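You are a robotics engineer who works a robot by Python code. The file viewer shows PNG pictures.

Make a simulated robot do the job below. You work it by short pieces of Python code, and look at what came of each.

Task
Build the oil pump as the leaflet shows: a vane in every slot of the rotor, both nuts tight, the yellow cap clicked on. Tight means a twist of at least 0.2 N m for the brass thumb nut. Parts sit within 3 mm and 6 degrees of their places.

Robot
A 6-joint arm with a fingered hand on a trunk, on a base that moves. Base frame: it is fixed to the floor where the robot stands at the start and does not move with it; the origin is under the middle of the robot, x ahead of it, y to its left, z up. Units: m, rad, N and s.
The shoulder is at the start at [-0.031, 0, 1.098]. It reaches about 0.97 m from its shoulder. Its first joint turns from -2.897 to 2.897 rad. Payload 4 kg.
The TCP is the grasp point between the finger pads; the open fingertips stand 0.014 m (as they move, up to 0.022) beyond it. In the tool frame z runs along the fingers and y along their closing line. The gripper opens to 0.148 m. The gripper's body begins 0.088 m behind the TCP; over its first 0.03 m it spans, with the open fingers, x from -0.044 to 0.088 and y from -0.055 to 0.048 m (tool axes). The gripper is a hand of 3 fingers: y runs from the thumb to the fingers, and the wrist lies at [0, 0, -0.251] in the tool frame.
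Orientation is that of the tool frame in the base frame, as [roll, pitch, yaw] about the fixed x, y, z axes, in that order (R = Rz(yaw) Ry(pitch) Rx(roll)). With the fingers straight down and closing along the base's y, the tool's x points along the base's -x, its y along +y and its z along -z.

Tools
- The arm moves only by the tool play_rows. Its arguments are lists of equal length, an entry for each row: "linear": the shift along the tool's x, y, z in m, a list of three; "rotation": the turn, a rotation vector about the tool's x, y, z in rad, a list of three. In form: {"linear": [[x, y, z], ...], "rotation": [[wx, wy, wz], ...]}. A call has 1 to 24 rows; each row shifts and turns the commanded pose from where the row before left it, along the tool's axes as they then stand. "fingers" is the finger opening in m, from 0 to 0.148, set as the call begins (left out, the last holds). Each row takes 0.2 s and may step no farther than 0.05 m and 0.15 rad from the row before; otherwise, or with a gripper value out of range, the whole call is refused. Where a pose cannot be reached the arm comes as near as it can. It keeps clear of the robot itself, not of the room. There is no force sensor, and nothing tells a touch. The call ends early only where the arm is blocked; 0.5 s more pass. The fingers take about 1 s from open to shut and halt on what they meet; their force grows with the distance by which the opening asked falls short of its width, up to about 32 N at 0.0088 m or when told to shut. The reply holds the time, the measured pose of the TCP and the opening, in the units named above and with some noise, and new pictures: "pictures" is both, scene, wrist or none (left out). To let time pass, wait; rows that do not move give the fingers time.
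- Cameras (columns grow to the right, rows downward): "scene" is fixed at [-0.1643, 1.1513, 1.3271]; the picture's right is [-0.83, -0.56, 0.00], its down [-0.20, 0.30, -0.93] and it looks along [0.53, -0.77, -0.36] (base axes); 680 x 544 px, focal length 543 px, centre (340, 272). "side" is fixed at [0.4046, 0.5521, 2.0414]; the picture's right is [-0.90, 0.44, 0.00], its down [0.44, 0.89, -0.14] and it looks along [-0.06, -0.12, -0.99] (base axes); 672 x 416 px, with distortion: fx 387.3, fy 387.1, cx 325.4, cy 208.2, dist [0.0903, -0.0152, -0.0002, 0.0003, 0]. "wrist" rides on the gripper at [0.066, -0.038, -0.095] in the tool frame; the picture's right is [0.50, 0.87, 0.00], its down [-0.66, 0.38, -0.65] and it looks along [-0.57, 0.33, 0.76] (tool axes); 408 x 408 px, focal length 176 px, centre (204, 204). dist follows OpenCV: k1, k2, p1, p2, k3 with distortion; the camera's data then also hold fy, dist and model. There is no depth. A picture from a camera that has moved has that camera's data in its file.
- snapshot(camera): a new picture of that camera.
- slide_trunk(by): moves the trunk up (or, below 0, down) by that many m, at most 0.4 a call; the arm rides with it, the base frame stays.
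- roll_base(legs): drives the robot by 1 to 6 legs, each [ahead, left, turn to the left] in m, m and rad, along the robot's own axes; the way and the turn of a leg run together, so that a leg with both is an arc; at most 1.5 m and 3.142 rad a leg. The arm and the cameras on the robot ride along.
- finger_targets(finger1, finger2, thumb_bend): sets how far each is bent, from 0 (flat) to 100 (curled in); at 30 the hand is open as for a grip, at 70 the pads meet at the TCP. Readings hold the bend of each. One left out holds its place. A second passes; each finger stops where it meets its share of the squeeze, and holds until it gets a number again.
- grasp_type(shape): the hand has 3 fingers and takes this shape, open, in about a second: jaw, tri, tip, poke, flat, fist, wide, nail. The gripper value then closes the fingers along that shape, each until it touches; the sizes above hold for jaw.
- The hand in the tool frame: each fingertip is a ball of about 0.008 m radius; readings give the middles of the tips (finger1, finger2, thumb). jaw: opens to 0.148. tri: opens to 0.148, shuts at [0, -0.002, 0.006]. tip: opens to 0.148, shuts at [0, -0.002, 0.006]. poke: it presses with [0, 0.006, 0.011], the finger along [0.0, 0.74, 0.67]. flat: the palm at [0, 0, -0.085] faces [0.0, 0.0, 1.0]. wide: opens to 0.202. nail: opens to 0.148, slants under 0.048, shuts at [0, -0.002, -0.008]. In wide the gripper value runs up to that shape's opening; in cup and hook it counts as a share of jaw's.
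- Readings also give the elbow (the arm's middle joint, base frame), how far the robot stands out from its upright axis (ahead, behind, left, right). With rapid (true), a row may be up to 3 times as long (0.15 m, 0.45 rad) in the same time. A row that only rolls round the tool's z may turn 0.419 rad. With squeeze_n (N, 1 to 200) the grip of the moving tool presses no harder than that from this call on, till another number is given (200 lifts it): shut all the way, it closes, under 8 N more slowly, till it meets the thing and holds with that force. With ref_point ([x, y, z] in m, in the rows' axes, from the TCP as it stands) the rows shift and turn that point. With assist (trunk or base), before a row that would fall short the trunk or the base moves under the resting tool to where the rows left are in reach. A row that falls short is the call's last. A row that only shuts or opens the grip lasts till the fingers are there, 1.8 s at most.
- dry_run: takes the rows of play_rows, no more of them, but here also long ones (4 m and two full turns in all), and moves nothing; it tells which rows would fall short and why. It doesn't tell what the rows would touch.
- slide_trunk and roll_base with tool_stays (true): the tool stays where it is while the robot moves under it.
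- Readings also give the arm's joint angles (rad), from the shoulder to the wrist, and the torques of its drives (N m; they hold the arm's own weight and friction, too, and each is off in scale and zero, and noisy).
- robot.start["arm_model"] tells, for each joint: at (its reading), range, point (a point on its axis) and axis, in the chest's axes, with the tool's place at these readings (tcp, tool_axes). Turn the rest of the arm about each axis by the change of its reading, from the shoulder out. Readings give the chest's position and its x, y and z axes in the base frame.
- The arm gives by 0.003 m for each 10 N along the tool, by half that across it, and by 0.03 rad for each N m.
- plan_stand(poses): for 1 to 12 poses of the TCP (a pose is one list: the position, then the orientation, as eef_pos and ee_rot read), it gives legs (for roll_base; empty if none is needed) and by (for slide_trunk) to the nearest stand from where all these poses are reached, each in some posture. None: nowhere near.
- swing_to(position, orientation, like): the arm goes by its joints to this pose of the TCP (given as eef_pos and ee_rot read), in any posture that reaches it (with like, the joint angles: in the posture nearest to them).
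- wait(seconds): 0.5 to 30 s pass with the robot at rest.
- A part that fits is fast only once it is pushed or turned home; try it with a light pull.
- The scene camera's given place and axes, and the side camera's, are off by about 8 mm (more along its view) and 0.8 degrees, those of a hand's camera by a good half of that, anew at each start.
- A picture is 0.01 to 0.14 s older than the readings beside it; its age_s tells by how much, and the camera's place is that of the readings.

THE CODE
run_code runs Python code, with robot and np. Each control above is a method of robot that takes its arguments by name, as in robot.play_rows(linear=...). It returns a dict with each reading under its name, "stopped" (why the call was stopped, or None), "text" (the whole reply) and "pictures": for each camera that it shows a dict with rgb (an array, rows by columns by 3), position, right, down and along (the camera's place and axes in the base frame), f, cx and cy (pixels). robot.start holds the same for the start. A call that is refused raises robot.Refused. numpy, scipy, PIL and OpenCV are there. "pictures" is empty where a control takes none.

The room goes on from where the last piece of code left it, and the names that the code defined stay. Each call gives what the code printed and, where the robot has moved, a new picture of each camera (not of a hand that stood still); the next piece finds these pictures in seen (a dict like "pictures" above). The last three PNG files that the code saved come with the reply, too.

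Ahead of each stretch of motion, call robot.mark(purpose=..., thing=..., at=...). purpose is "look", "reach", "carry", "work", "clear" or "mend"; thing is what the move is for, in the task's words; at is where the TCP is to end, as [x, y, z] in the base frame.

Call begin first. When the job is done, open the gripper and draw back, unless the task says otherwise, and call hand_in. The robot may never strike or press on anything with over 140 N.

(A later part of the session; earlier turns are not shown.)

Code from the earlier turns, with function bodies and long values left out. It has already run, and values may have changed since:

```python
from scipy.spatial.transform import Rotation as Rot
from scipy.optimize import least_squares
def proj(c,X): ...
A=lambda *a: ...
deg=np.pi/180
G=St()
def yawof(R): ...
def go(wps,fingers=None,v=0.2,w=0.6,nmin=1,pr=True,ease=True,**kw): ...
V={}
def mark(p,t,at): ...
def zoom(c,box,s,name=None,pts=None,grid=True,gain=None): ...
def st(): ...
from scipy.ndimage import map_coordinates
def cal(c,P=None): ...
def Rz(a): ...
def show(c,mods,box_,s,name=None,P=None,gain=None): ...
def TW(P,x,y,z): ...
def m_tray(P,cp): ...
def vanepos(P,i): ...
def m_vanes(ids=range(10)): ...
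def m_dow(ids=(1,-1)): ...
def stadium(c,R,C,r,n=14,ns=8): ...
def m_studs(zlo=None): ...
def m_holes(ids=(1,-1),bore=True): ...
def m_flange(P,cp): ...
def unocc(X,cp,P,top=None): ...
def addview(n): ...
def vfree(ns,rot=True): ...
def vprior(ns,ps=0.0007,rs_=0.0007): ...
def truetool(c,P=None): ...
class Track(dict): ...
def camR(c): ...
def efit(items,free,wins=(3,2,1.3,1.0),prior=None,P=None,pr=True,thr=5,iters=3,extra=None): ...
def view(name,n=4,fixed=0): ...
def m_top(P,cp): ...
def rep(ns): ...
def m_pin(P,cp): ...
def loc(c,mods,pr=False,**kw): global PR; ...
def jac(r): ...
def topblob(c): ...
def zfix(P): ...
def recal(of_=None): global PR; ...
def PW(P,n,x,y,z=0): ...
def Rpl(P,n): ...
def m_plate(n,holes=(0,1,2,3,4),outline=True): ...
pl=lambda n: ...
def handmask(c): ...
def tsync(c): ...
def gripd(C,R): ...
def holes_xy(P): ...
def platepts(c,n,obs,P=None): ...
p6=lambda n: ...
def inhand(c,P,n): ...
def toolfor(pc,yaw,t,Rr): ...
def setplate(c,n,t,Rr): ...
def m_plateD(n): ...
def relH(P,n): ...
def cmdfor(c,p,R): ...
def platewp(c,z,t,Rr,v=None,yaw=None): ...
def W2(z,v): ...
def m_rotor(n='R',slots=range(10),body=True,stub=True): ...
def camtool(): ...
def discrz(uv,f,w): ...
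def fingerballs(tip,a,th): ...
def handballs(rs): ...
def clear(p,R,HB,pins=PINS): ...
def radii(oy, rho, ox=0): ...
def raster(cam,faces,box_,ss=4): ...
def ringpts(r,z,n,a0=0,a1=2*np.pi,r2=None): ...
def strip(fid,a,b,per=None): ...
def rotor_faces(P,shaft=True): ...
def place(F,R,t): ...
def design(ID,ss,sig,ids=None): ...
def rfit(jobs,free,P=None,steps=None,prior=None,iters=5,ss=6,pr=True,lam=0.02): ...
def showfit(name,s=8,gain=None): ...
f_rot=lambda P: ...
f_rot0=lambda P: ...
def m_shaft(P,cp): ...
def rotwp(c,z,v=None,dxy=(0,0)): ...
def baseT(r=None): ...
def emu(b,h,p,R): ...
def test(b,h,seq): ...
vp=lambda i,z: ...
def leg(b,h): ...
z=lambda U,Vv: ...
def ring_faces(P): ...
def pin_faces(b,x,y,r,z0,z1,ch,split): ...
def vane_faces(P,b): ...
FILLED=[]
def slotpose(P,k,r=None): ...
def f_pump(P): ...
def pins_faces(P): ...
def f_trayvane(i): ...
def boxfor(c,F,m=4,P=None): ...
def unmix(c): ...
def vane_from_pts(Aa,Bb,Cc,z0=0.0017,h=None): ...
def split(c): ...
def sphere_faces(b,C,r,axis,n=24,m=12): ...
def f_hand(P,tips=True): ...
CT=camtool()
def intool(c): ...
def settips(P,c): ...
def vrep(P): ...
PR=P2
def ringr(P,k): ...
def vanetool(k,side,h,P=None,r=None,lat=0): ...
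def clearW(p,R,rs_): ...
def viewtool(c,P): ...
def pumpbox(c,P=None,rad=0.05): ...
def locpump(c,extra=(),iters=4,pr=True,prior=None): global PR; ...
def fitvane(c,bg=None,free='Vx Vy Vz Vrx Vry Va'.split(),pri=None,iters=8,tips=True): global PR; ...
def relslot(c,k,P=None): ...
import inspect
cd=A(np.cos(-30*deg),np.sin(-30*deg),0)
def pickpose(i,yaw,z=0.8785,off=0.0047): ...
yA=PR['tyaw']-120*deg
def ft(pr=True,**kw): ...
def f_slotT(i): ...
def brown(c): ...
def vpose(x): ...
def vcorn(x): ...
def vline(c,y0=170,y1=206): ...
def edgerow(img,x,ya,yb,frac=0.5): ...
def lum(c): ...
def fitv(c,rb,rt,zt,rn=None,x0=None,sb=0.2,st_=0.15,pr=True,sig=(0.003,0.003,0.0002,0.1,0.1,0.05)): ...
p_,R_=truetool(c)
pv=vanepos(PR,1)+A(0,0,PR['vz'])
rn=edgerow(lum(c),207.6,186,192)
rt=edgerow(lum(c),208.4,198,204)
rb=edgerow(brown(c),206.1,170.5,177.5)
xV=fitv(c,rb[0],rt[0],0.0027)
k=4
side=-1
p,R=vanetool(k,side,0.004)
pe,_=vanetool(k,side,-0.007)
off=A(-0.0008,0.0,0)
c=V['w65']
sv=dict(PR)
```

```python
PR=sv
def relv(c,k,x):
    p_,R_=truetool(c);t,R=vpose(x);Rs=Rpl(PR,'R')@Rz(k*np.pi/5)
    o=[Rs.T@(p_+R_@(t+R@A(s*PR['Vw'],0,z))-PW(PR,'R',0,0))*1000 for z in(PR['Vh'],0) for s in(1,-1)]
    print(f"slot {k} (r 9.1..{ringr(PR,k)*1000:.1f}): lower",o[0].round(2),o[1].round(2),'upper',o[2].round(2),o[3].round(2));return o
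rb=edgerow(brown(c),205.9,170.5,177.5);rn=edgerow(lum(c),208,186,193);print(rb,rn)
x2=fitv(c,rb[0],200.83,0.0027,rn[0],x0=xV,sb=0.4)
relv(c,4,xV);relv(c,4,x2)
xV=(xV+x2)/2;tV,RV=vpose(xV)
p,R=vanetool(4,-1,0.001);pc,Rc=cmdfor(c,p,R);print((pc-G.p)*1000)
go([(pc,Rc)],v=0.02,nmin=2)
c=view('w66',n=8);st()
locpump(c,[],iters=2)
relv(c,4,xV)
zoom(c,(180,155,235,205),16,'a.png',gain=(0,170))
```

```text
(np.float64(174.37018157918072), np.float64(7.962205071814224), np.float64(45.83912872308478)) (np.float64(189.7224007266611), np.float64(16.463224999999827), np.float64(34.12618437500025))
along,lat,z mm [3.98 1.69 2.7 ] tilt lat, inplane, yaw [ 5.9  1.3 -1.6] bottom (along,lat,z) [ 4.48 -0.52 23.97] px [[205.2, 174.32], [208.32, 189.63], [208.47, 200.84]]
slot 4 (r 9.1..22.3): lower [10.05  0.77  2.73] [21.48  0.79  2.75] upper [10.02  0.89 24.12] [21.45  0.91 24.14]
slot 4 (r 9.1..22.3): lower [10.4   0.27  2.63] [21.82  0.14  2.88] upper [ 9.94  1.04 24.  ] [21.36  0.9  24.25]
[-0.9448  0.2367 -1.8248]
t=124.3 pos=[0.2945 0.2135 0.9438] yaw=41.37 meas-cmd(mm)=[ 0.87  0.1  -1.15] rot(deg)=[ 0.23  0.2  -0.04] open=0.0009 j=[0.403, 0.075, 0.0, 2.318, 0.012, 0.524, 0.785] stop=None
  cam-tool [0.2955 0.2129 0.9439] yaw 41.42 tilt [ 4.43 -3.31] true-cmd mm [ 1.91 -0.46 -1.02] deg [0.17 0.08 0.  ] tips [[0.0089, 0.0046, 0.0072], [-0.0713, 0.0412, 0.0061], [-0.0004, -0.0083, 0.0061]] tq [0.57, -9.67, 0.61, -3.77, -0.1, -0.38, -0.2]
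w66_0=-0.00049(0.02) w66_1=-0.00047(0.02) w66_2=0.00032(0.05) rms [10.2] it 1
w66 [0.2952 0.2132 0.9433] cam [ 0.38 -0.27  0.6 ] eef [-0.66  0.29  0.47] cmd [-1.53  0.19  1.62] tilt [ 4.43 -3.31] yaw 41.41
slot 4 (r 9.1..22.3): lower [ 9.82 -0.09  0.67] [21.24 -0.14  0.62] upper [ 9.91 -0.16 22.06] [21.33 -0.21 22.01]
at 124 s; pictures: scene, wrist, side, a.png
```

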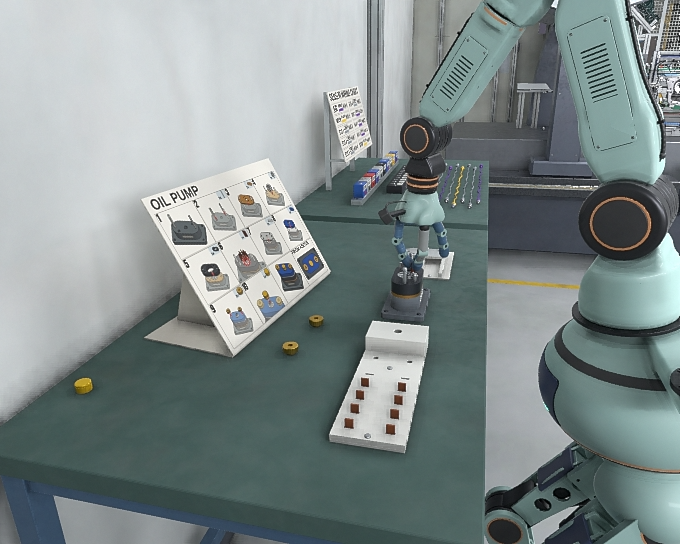

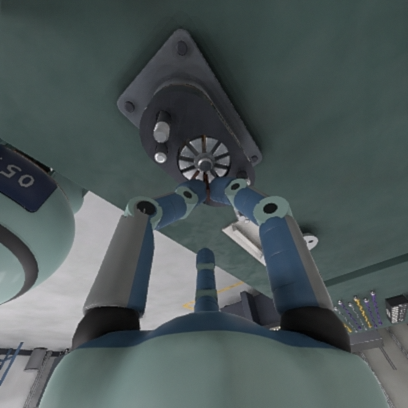

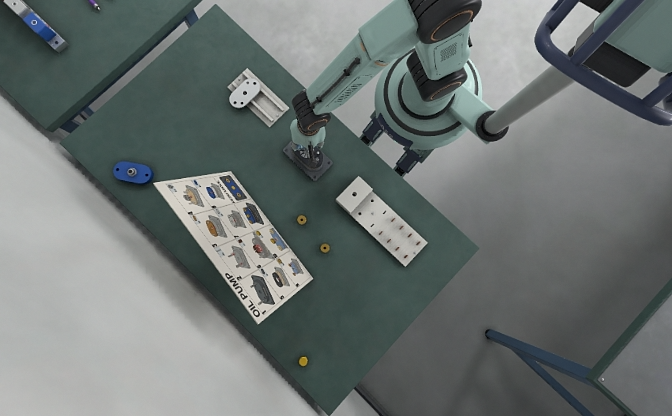

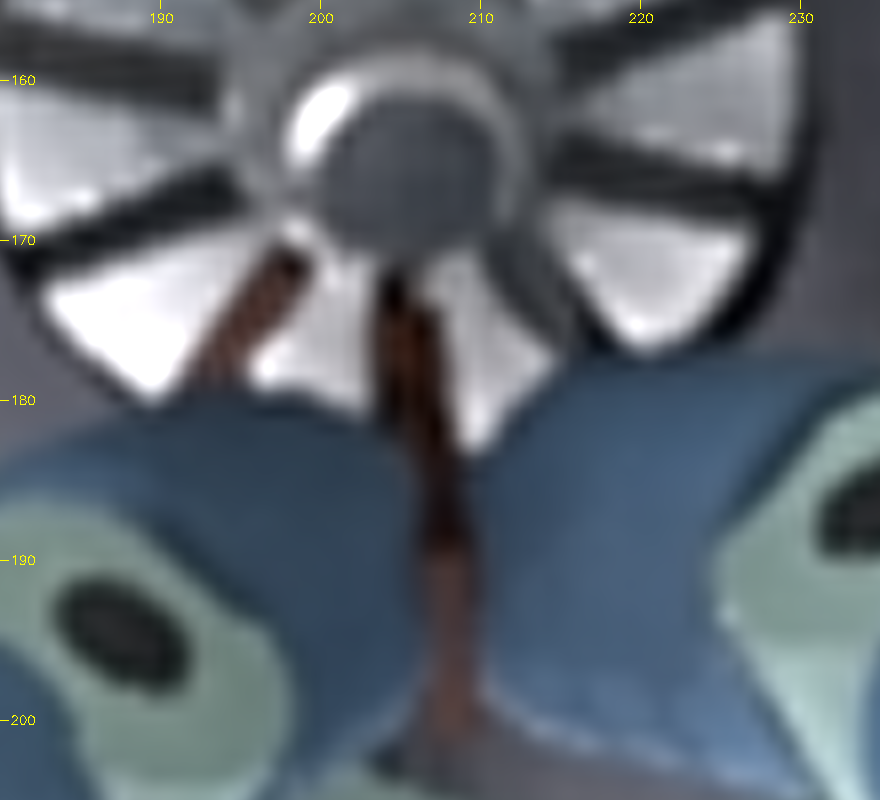

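```python
c=V['w66'];locpump(c,['Ra'],iters=4)
def vbox(x):
    t,R=vpose(x);w,tt,h=PR['Vw'],PR['Vt'],PR['Vh'];o=[]
    for s in(1,-1):
        o+=[t+R@A(w,s*tt,z) for z in np.linspace(0,h,8)]+[t+R@A(a,s*tt,0) for a in np.linspace(-w,w,5)]
    return proj(CT,np.array(o))
def slotpx(c,k):
    R=Rpl(PR,'R')@Rz(k*np.pi/5);o=PW(PR,'R',0,0)
    return proj(cal(c),np.array([o+R@A(r,s*PR['Rw'],0) for s in(1,-1) for r in np.linspace(PR['Rri'],PR['Rro'],6)]))
zoom(c,(190,162,220,204),22,'a.png',gain=(0,170),pts=[(vbox(xV),(255,0,0)),(np.vstack([slotpx(c,k) for k in(3,4,5,6,2)]),(0,255,0))])
Y=lum(c)
np.set_printoptions(linewidth=200)
print(np.arange(199,212)+0.5)
for y in range(169,184): print(y+0.5,Y[y,199:212].round().astype(int))
```

```text
w66_0=-0.00046(0.02) w66_1=-0.00043(0.02) w66_2=0.00023(0.05) Ra=1.91620(1.35) rms [10.2] it 3
w66 [0.2952 0.2132 0.9434] cam [ 0.35 -0.29  0.5 ] eef [-0.69  0.28  0.37] cmd [-1.56  0.18  1.52] tilt [ 4.43 -3.31] yaw 41.41
[199.5 200.5 201.5 202.5 203.5 204.5 205.5 206.5 207.5 208.5 209.5 210.5 211.5]
169.5 [116  75  53  48  47  48  46  44  41  43  47  43  43]
170.5 [101 106  73  66  57  50  46  45  51  61  62  40  34]
171.5 [ 71 126 107 109  75  44  39  54  80  96  87  45  31]
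172.5 [ 81 143 135 123  62  18  36  66  96  96  97  61  34]
173.5 [107 126 128 119  53   4  31  66  98 104 104  85  48]
174.5 [122 123 123 105  46  12  21  31  62 104 106  93  74]
175.5 [123 122 118  96  42  25  21  12  49 107 110 102 104]
176.5 [125 121 115  93  41  24  22  15  44  98 112 107 114]
177.5 [133 127 119  98  43  25  25  17  37  89 115 111 112]
178.5 [134 132 124 102  44  17  20  16  35  85 120 118 117]
179.5 [ 86 116 126 107  47  11  16  12  34  91 131 129 120]
180.5 [ 40  60  76  80  37  11  16  11  26  86 145 137  97]
181.5 [ 36  35  39  46  28  17  21  15  14  73 145 128  67]
182.5 [ 39  39  38  38  34  30  26  18  14  60 120  92  47]
183.5 [40 39 39 40 40 41 34 20 16 29 56 47 42]
at 124 s; pictures: a.png
```

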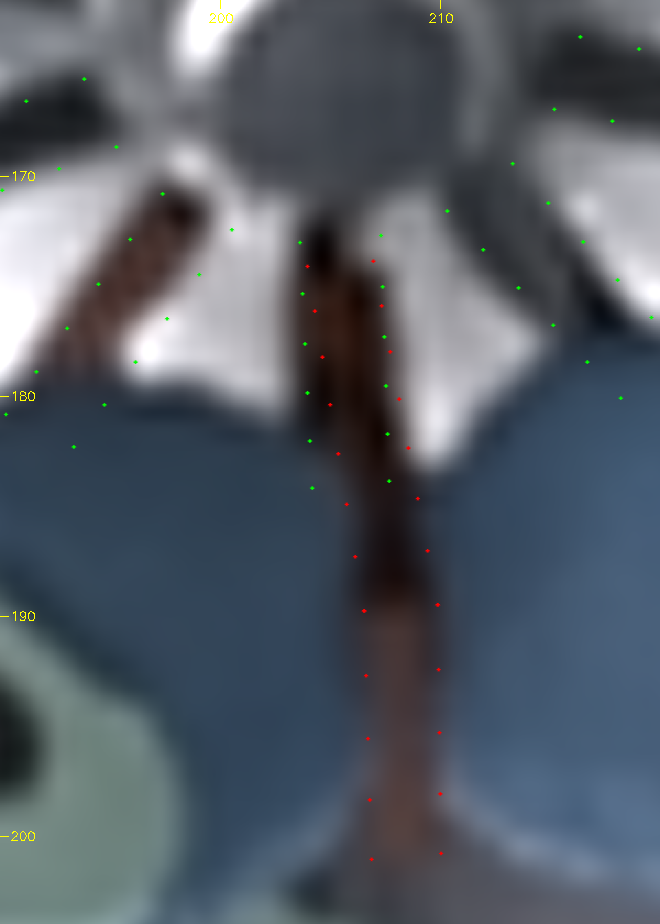

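```python
mark('work','second vane',vanetool(4,-1,-0.007)[0])
go([(G.p+A(0,0,-0.003),None)],v=0.015,nmin=2)
c=view('w67',n=6);st()
locpump(c,[],iters=3)
relv(c,4,xV)
zoom(c,(185,158,230,206),19,'a.png',gain=(0,170),pts=[(vbox(xV),(255,0,0)),(np.vstack([slotpx(c,k) for k in(3,4,5,6,2)]),(0,255,0))])
```

```text
t=125.2 pos=[0.2953 0.2145 0.9409] yaw=41.48 meas-cmd(mm)=[ 1.67  1.1  -1.05] rot(deg)=[0.23 0.2  0.07] open=0.0009 j=[0.4, 0.082, 0.0, 2.32, 0.012, 0.518, 0.787] stop=None
  cam-tool [0.2954 0.2135 0.9405] yaw 41.37 tilt [ 4.4  -3.29] true-cmd mm [ 1.8   0.1  -1.45] deg [ 0.2   0.11 -0.04] tips [[0.0089, 0.0046, 0.0072], [-0.0713, 0.0412, 0.0061], [-0.0004, -0.0083, 0.0061]] tq [0.66, -9.86, 0.76, -3.58, -0.09, -0.43, -0.19]
w67_0=0.00017(0.01) w67_1=-0.00001(0.02) w67_2=-0.00019(0.05) rms [10.9] it 2
w67 [0.2956 0.2136 0.9406] cam [-0.19 -0.08 -0.15] eef [-0.33  0.93  0.25] cmd [-1.99 -0.17  1.3 ] tilt [ 4.4  -3.29] yaw 41.37
slot 4 (r 9.1..22.3): lower [ 9.33  0.21 -2.02] [20.75  0.12 -2.07] upper [ 9.42  0.15 19.37] [20.84  0.06 19.32]
at 125 s; pictures: scene, wrist, side, a.png
```

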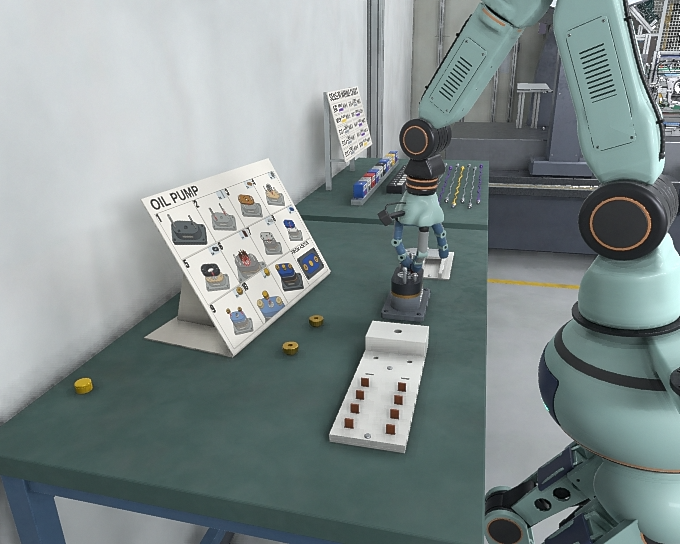

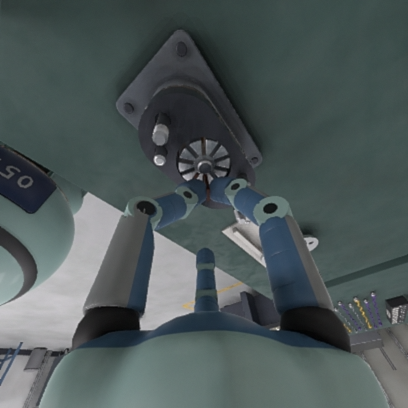

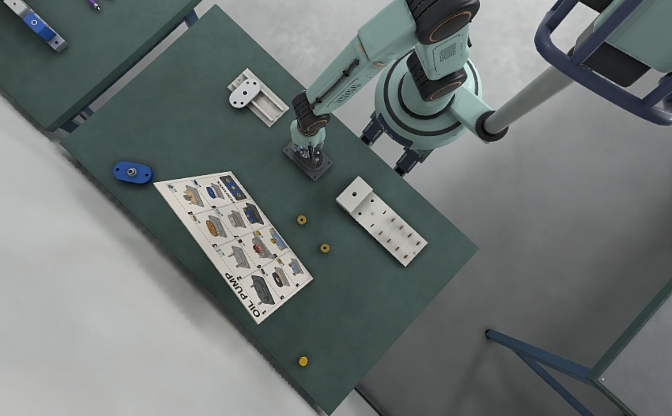

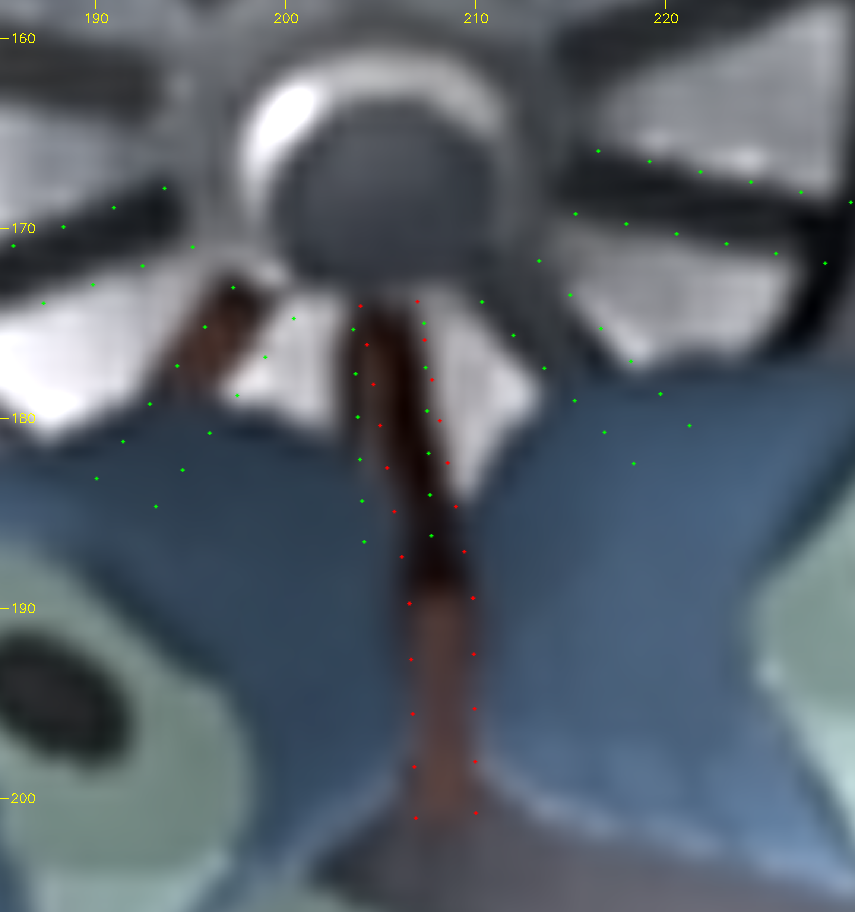

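```python
p,R=vanetool(4,-1,-0.007);pc,Rc=cmdfor(c,p,R);print((pc-G.p)*1000)
go([(pc,None)],v=0.02,nmin=2);st()
mark('clear','second vane',G.p+A(0,0,0.05))
ft(finger1=66,thumb_bend=66)
c=view('w68',n=4)
zoom(c,(170,150,240,215),12,'a.png',gain=(0,170))
```

```text
[-0.2199 -0.525  -4.9372]
t=126.0 pos=[0.296  0.2141 0.9375] yaw=41.48 meas-cmd(mm)=[2.59 1.22 0.49] rot(deg)=[0.23 0.2  0.07] open=0.0001 j=[0.401, 0.096, 0.0, 2.323, 0.012, 0.501, 0.785] stop=None
  cam-tool [0.2947 0.2136 0.9348] yaw 41.35 tilt [ 4.38 -3.39] true-cmd mm [ 1.26  0.76 -2.17] deg [ 0.09  0.13 -0.07] tips [[0.0066, 0.0039, 0.0054], [-0.0713, 0.0412, 0.0061], [-0.0002, -0.0072, 0.0054]] tq [-0.09, -9.48, 0.68, -3.65, -0.23, -0.42, -0.13]
bend [68.0, 30.0, 67.0] tips [[0.0114, 0.0059, 0.0052], [-0.0713, 0.0412, 0.0061], [0.0004, -0.0145, 0.0059]] open 0.0077 None
at 127 s; pictures: scene, wrist, side, a.png
```

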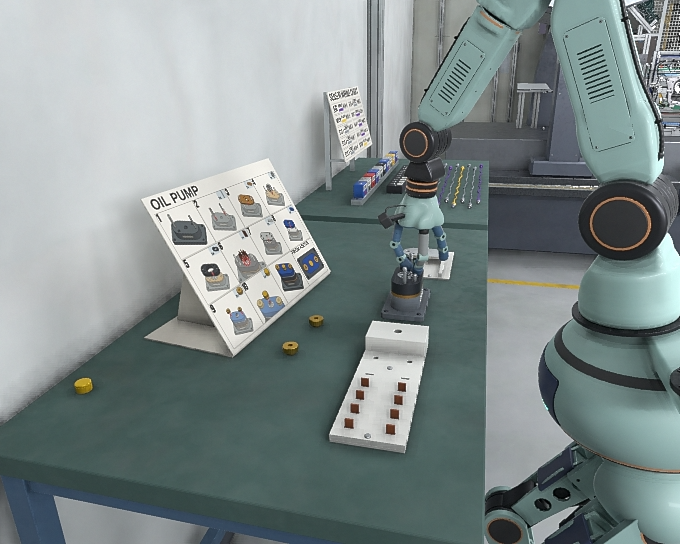

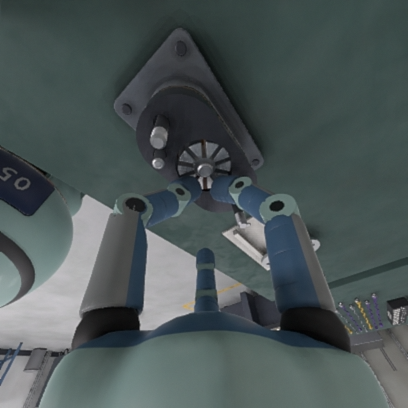

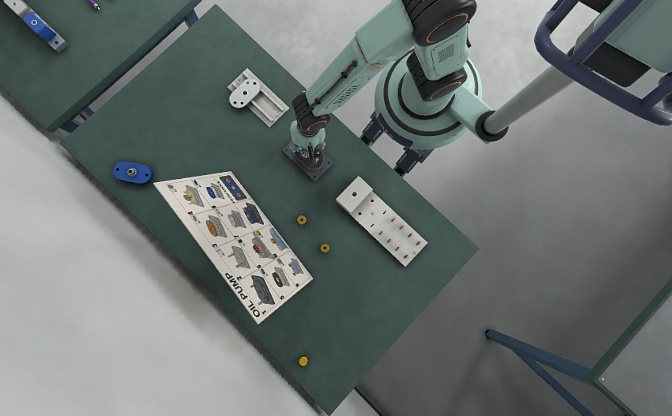

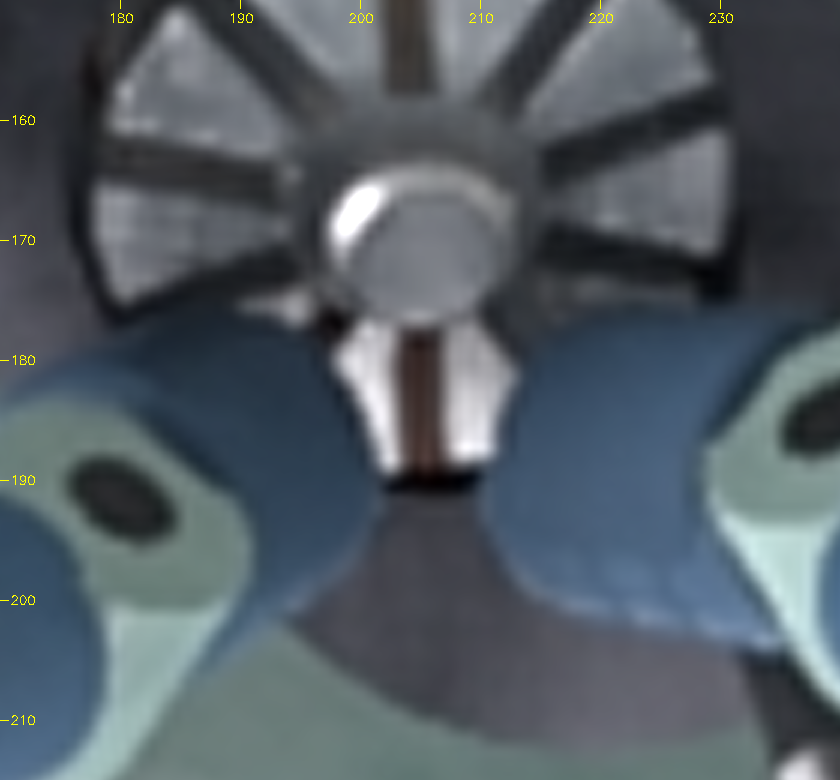

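```python
FILLED.append(4); PR['Ra']=1.912
NAMES=['first','second','third','fourth','fifth','sixth','seventh','eighth','ninth','tenth']
LEFT=list(range(2,10));lat_=A(np.cos(60*deg),np.sin(60*deg),0)
G.n=68
def nv(n=6):
    G.n+=1;return view(f'w{G.n}',n=n)
def reach_vane(i,yaw,lat=0.0006):
    p,R=pickpose(i,yaw,off=0.0052);p=p-R@lat_*lat-A(0.0005,0.0004,0)
    mark('reach',NAMES[i]+' vane',p)
    q=G.p.copy();d=p-q;d[2]=0;d/=np.linalg.norm(d)
    dy=Rot.from_matrix(R@G.R.T).as_rotvec();Rm=Rot.from_rotvec(dy*0.85).as_matrix()@G.R
    go([(q+A(0,0,0.02),None,0.12),(A(q[0],q[1],0.985),None),(A(p[0],p[1],0.965)-d*0.05,Rm),(A(p[0],p[1],0.915),R),(p+A(0,0,0.015),R,0.12),(p,R,0.05)],v=0.22,w=0.7,squeeze_n=4)
    c=nv(4);LEFT.remove(i);st()
    loc(c,[m_tray,m_vanes(LEFT)]) if LEFT else loc(c,[m_tray])
    p_,R_=truetool(c);e=Rz(30*deg)@R_.T@(vanepos(PR,i)+A(0,0,PR['vz'])-p_);print('vane top in hand (along,lat,z)',(e*1000).round(2));G.e=e
    rt=edgerow(lum(c),207,197,203.5);rn=edgerow(lum(c),207,185,191.5)
    fitv(c,None,rt[0],e[2],rn[0],sig=(0.003,0.003,0.0002,0.1,0.005,0.05))
    zoom(c,(180,160,235,215),12,'a.png');return c
c=reach_vane(2,yA,lat=0.0)
```

```text
t=130.5 pos=[0.1528 0.5273 0.8786] yaw=-10.14 meas-cmd(mm)=[0.1  0.74 0.1 ] rot(deg)=[0.13 0.5  0.49] open=0.011 j=[-0.572, 0.279, 0.0, 2.304, -0.18, 0.438, 2.819] stop=None
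  cam-tool [0.1528 0.5262 0.8776] yaw -10.07 tilt [-0.47  0.15] true-cmd mm [ 0.1  -0.38 -0.88] deg [0.16 0.47 0.56] tips [[0.0128, 0.0066, 0.0059], [-0.0717, 0.0401, 0.0058], [0.0006, -0.015, 0.006]] tq [-1.14, -11.29, 0.55, -2.38, -0.21, -0.43, -0.11]
w69 [0.1532 0.5267 0.8781] cam [-0.4  -0.55 -0.52] eef [-0.4   0.57  0.46] cmd [-0.51 -0.17  0.36] tilt [-0.45  0.14] yaw -10.09
vane top in hand (along,lat,z) [ 5.29 -0.16  2.3 ]
along,lat,z mm [ 5.39 -0.16  2.28] tilt lat, inplane, yaw [-0.4 -0.1  0.3] bottom (along,lat,z) [ 5.37 -0.   23.67] px [[206.03, 173.48], [206.12, 188.3], [205.95, 199.93]]
at 130 s; pictures: scene, wrist, side, a.png
```

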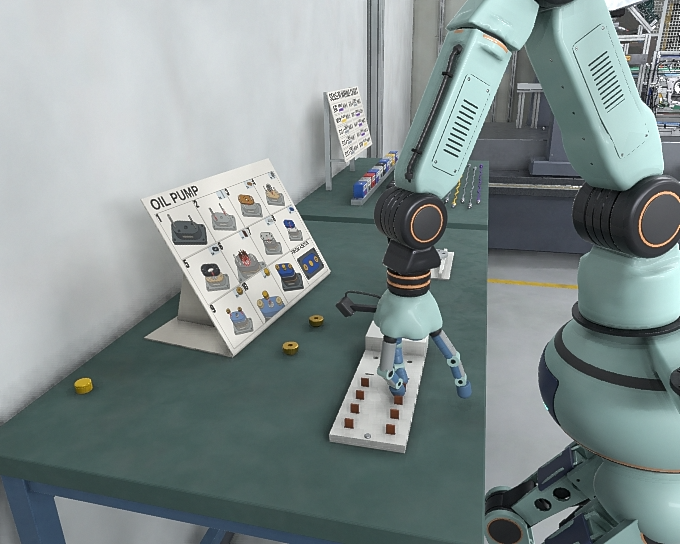

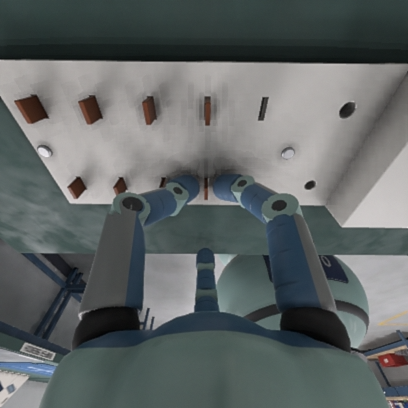

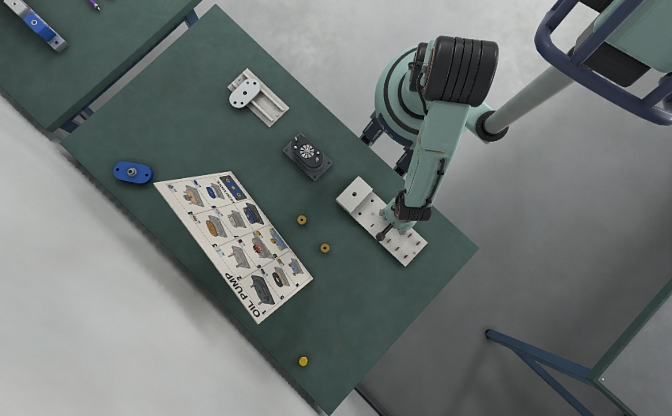

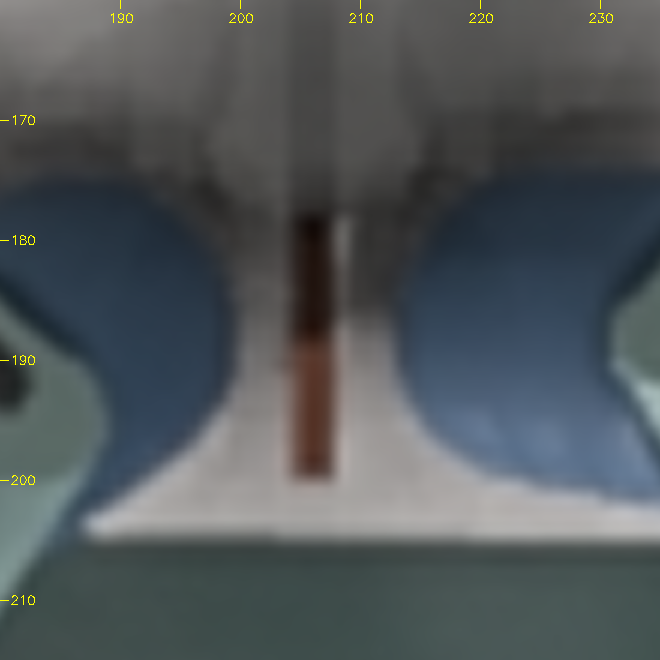

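```python
def lift_vane(i,k,side):
    global xV,tV,RV
    ft(finger1=71,thumb_bend=round(70-(1.65-G.e[1]*1000)/1.47*0.85,1))
    tV=cd*0.0047+A(0,0,0.0027); RV=Rz(-30*deg)
    mark('carry',NAMES[i]+' vane',vanetool(k,side,-0.007)[0])
    cw=G.R@cd;cw[2]=0;mid=TW(PR,PR['vx0']+PR['vp']*(i//2),0,0)-vanepos(PR,i);sh=cw*0.022 if mid@cw>0 else 0*cw
    ax=-Rz(PR['tyaw'])[:,0]
    go([(G.p+A(0,0,0.016),None,0.04),(G.p+A(0,0,0.027)+ax*0.015+sh,None,0.1)])
    c=nv(8);st();xV=measure_vane(c);tV,RV=vpose(xV);return c
def measure_vane(c):
    L=vline(c);xb=np.mean(L[(L[:,0]>175)&(L[:,0]<178),1]);xt=np.mean(L[(L[:,0]>197)&(L[:,0]<200),1]);Y=lum(c)
    rb=edgerow(Y,xb,170.5,177.5);rt=edgerow(Y,xt,197.5,204.5);print(xb,xt,np.round(rb,2),np.round(rt,2))
    x=fitv(c,rb[0],rt[0],G.e[2])
    zoom(c,(190,165,225,207),20,'a.png',pts=vbox(x));return x
c=lift_vane(2,2,-1)
```

```text
bend [67.0, 30.0, 69.0] tips [[0.0106, 0.0059, 0.0061], [-0.0717, 0.0401, 0.0058], [0.0002, -0.0106, 0.0061]] open 0.0047 None
t=132.9 pos=[0.1787 0.5195 0.9048] yaw=-10.54 meas-cmd(mm)=[ 0.27 -0.2  -0.7 ] rot(deg)=[0.13 0.5  0.09] open=0.0046 j=[-0.508, 0.223, 0.0, 2.255, -0.131, 0.536, 2.714] stop=None
  cam-tool [0.1794 0.518  0.9046] yaw -10.57 tilt [-0.45  0.06] true-cmd mm [ 0.98 -1.66 -0.86] deg [0.06 0.45 0.07] tips [[0.0106, 0.0059, 0.0061], [-0.0717, 0.0401, 0.0058], [0.0002, -0.0106, 0.0061]] tq [-1.76, -11.66, 0.6, -3.48, -0.21, -0.2, -0.12]
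208.0945612240962 211.3388096018674 [172.45 149.05 142.36] [203.29 171.08  91.73]
along,lat,z mm [ 0.15 -0.09  2.1 ] tilt lat, inplane, yaw [-0.1 23.7  0. ] bottom (along,lat,z) [ 8.75 -0.06 21.68] px [[206.0, 173.13], [206.15, 196.35], [206.0, 202.84]]
at 133 s; pictures: scene, wrist, side, a.png
```

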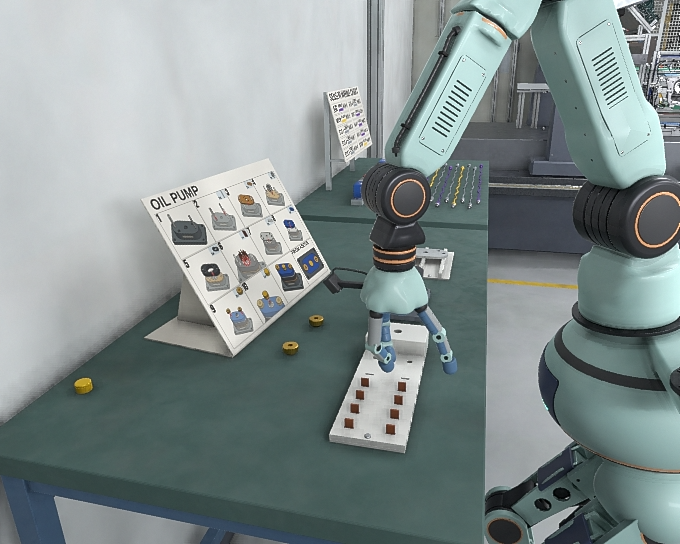

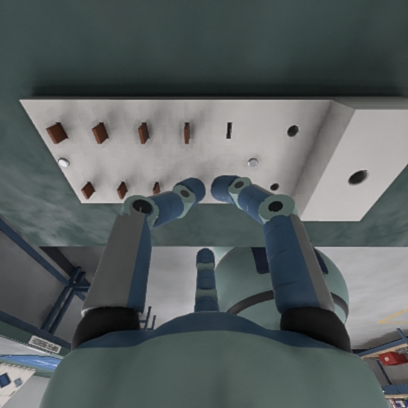

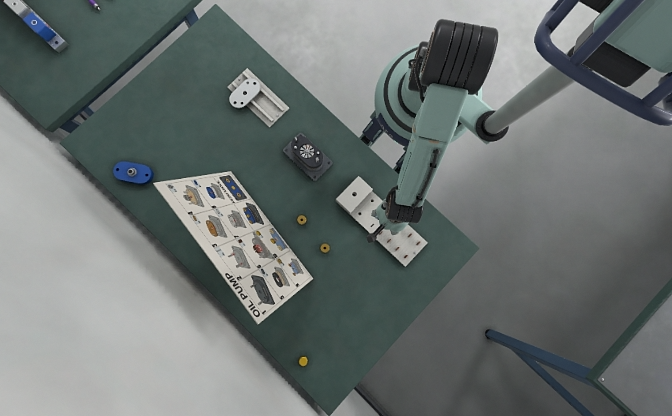

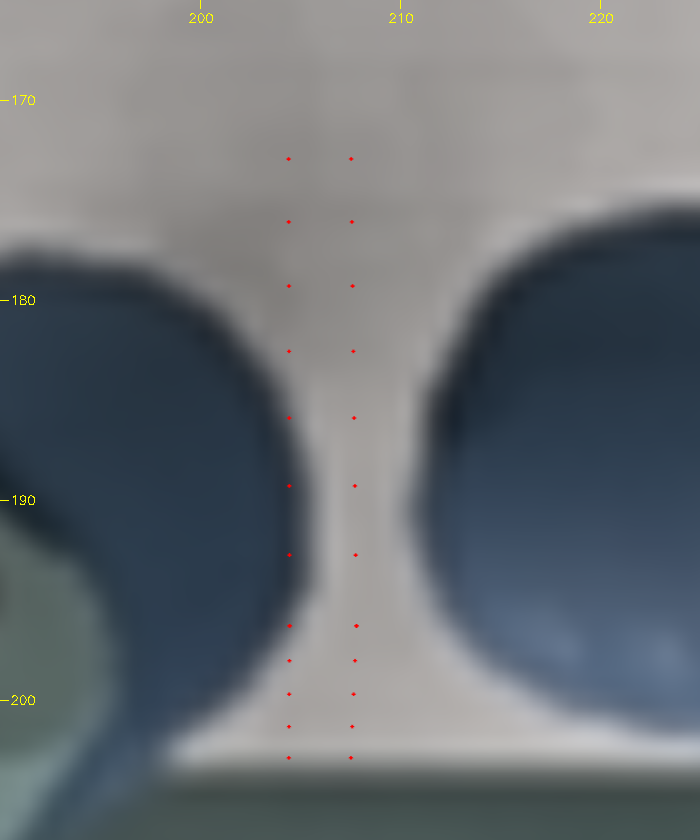

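```python
c0=V['w69'];p,R=pickpose(2,yA,z=0.8789,off=0.0052);p=p-R@lat_*0.0005
mark('mend','third vane',p)
ft(finger1=66,thumb_bend=66)
pc,Rc=cmdfor(c0,p,R)
go([(pc+A(0,0,0.02),Rc,0.1),(pc,Rc,0.05)],squeeze_n=8)
def look_vane(i):
    c=nv(4);st()
    loc(c,[m_tray,m_vanes(LEFT)]) if LEFT else loc(c,[m_tray])
    p_,R_=truetool(c);e=Rz(30*deg)@R_.T@(vanepos(PR,i)+A(0,0,PR['vz'])-p_);print('vane top in hand (along,lat,z)',(e*1000).round(2));G.e=e
    rt=edgerow(lum(c),207,197,203.5);rn=edgerow(lum(c),207,185,191.5)
    G.x0=fitv(c,None,rt[0],e[2],rn[0],sig=(0.003,0.003,0.0002,0.1,0.005,0.05))
    zoom(c,(180,160,235,215),12,'a.png');return c
c=look_vane(2)
if abs(G.x0[1]-0.0005)<0.0012 and abs(G.x0[0]-0.0052)<0.0015:
    ft(finger1=70,thumb_bend=69.4)
    c=nv(4);zoom(c,(180,160,235,215),12,'b.png')
```

```text
bend [66.0, 30.0, 66.0] tips [[0.013, 0.008, 0.0059], [-0.0717, 0.0401, 0.0058], [0.0001, -0.0151, 0.0053]] open 0.0107 None
t=135.2 pos=[0.152  0.5279 0.8782] yaw=-11.06 meas-cmd(mm)=[-0.53  0.64 -1.06] rot(deg)=[0.13 0.22 0.12] open=0.011 j=[-0.583, 0.274, 0.0, 2.306, -0.215, 0.438, 2.878] stop=None
  cam-tool [0.1535 0.5275 0.878 ] yaw -11.03 tilt [ 0.34 -0.02] true-cmd mm [ 0.98  0.23 -1.27] deg [0.12 0.12 0.14] tips [[0.013, 0.008, 0.0059], [-0.0717, 0.0401, 0.0058], [0.0001, -0.0151, 0.0053]] tq [-1.07, -12.02, 0.64, -2.49, -0.14, -0.36, -0.14]
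w71 [0.1529 0.5277 0.8795] cam [ 0.6  -0.21 -1.47] eef [-0.9   0.2  -1.26] cmd [-0.38 -0.44 -0.2 ] tilt [ 0.33 -0.04] yaw -11.05
vane top in hand (along,lat,z) [5.22 0.75 3.69]
along,lat,z mm [4.85 2.28 3.69] tilt lat, inplane, yaw [ 2.8 -0.  -4.4] bottom (along,lat,z) [ 4.84  1.22 25.05] px [[206.92, 173.21], [208.72, 187.84], [209.57, 199.3]]
at 135 s; pictures: scene, wrist, side, a.png
```

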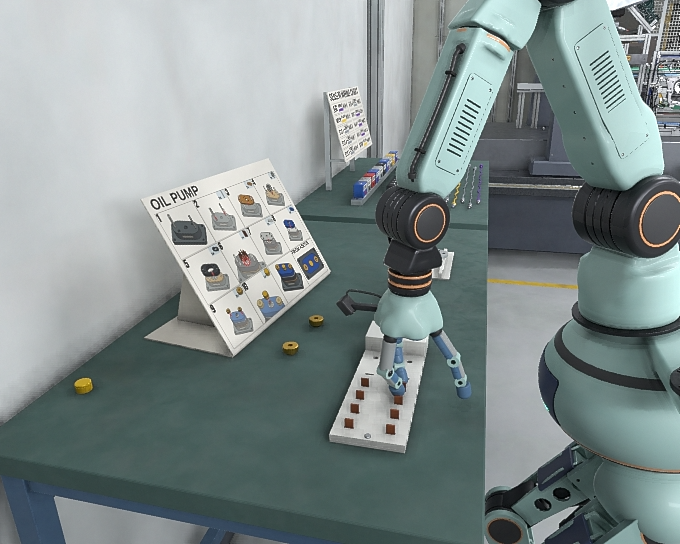

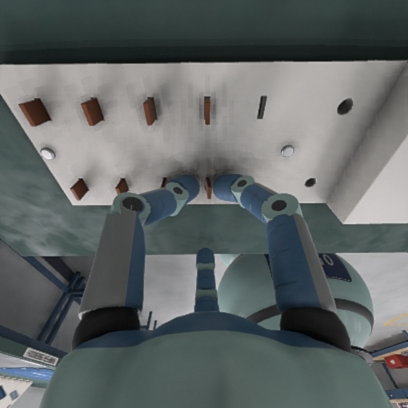

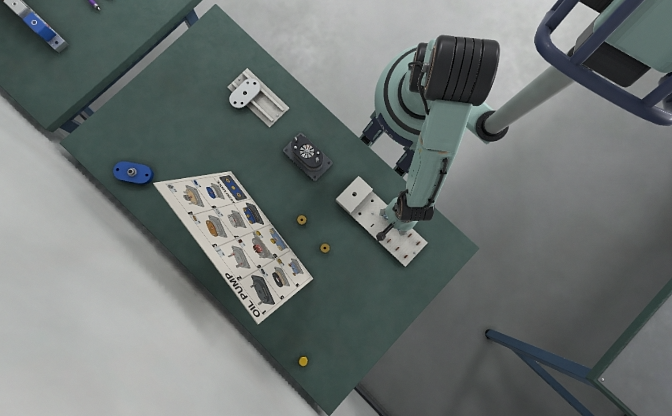

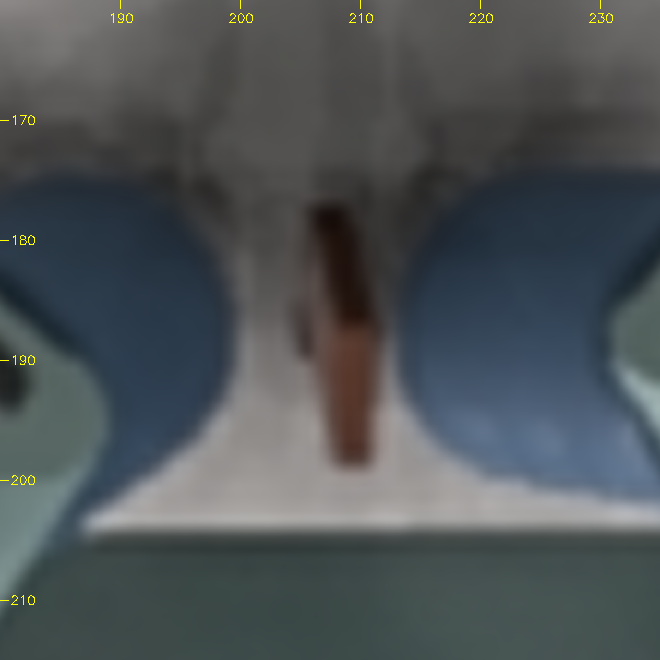

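```python
go([(G.p+A(0,0,-0.0006),None)],v=0.02)
ft(finger1=70,thumb_bend=69.4)
c=look_vane(2)
```

```text
t=135.6 pos=[0.1531 0.5282 0.8776] yaw=-11.06 meas-cmd(mm)=[ 0.57  0.94 -1.06] rot(deg)=[0.13 0.22 0.12] open=0.011 j=[-0.583, 0.276, 0.0, 2.307, -0.216, 0.435, 2.88] stop=None
bend [70.0, 30.0, 69.0] tips [[0.0062, 0.0042, 0.0068], [-0.0717, 0.0401, 0.0058], [-0.0004, -0.0099, 0.0058]] open 0.0013 None
  cam-tool [0.1531 0.5265 0.8789] yaw -11.07 tilt [ 0.31 -0.05] true-cmd mm [ 0.62 -0.76  0.27] deg [0.09 0.14 0.1 ] tips [[0.0062, 0.0042, 0.0068], [-0.0717, 0.0401, 0.0058], [-0.0004, -0.0099, 0.0058]] tq [-1.57, -11.05, 0.5, -2.64, -0.18, -0.36, -0.13]
w72 [0.153  0.5276 0.8788] cam [ 0.15 -1.14  0.17] eef [ 0.2   0.46 -0.86] cmd [-0.47 -0.38 -0.1 ] tilt [ 0.32 -0.06] yaw -11.07
vane top in hand (along,lat,z) [5.15 0.66 2.99]
along,lat,z mm [ 4.66 -0.71  3.01] tilt lat, inplane, yaw [-5.5  0.   2. ] bottom (along,lat,z) [ 4.68  1.33 24.3 ] px [[207.78, 173.83], [205.6, 188.56], [205.03, 200.04]]
at 137 s; pictures: scene, wrist, side, a.png
```

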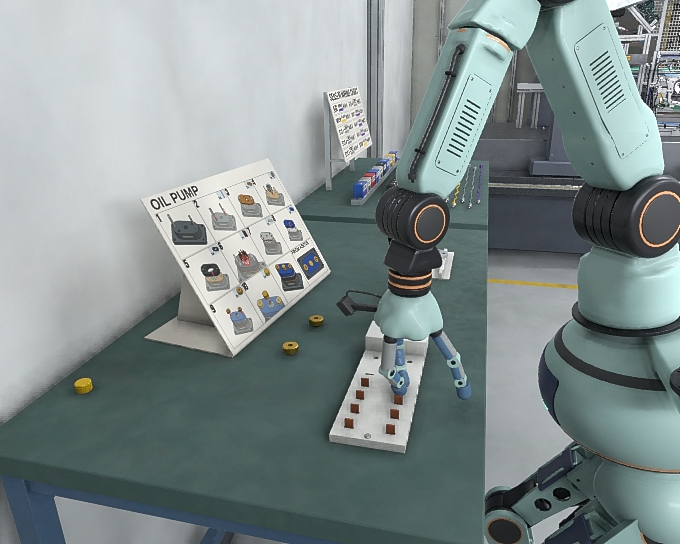

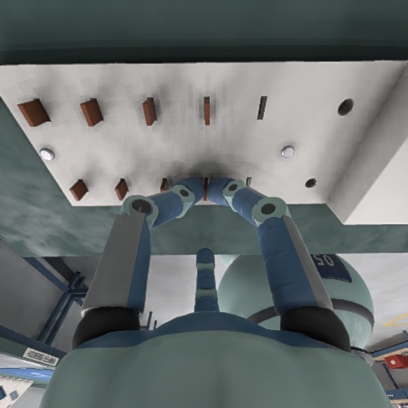

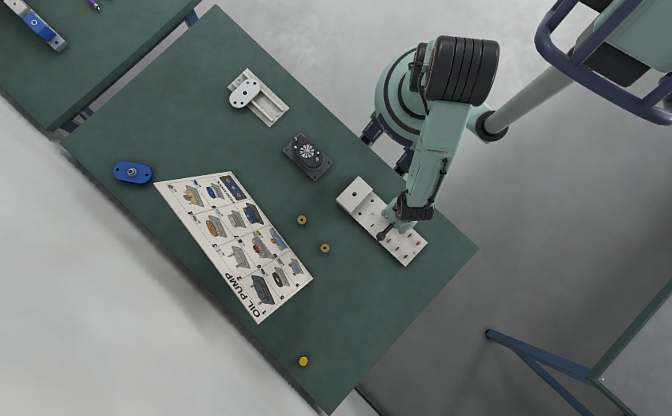

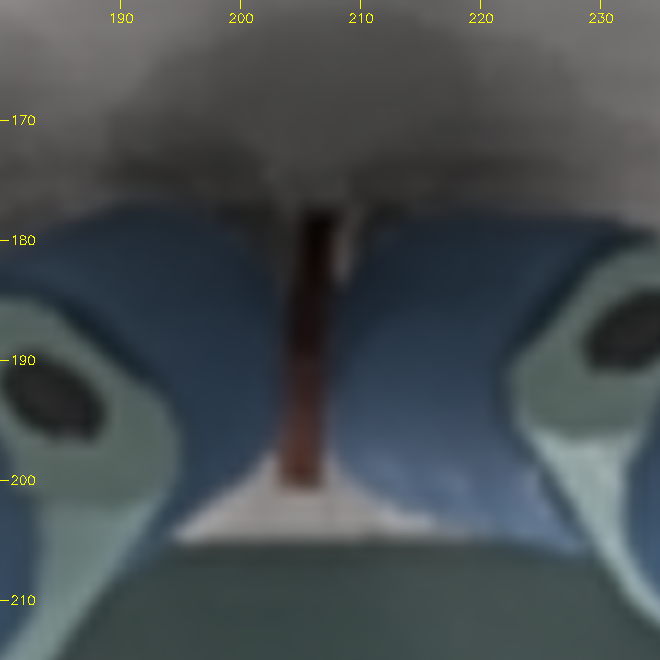

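```python
def lift_vane(i,k,side):
    global xV,tV,RV
    tV=cd*0.0047+A(0,0,0.0027); RV=Rz(-30*deg)
    mark('carry',NAMES[i]+' vane',vanetool(k,side,-0.007)[0])
    cw=G.R@cd;cw[2]=0;mid=TW(PR,PR['vx0']+PR['vp']*(i//2),0,0)-vanepos(PR,i);sh=cw*0.026 if mid@cw>0 else 0*cw
    ax=-Rz(PR['tyaw'])[:,0]
    go([(G.p+A(0,0,0.016),None,0.04),(G.p+A(0,0,0.026)+ax*0.015+sh,None,0.1)])
    c=nv(8);st();xV=measure_vane(c);tV,RV=vpose(xV);return c
c=lift_vane(2,2,-1)
```

```text
t=138.6 pos=[0.1829 0.5206 0.9037] yaw=-11.06 meas-cmd(mm)=[ 0.79 -0.9  -0.96] rot(deg)=[0.03 0.07 0.12] open=0.0008 j=[-0.513, 0.23, 0.0, 2.248, -0.159, 0.531, 2.751] stop=None
  cam-tool [0.1827 0.5211 0.9056] yaw -11.11 tilt [ 0.27 -0.02] true-cmd mm [ 0.56 -0.4   0.9 ] deg [0.13 0.18 0.07] tips [[0.006, 0.0051, 0.006], [-0.0717, 0.0401, 0.0058], [-0.0004, -0.0099, 0.0058]] tq [-1.68, -12.17, 0.63, -3.19, -0.23, -0.34, -0.13]
207.45674247501597 205.27401582705647 [175.28 150.28  44.16] [201.52  59.77 172.57]
along,lat,z mm [ 3.08 -0.38  2.99] tilt lat, inplane, yaw [-3.   0.6  4.9] bottom (along,lat,z) [ 3.29  0.74 24.34] px [[207.4, 175.28], [206.39, 190.34], [205.08, 201.52]]
at 139 s; pictures: scene, wrist, side, a.png
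```

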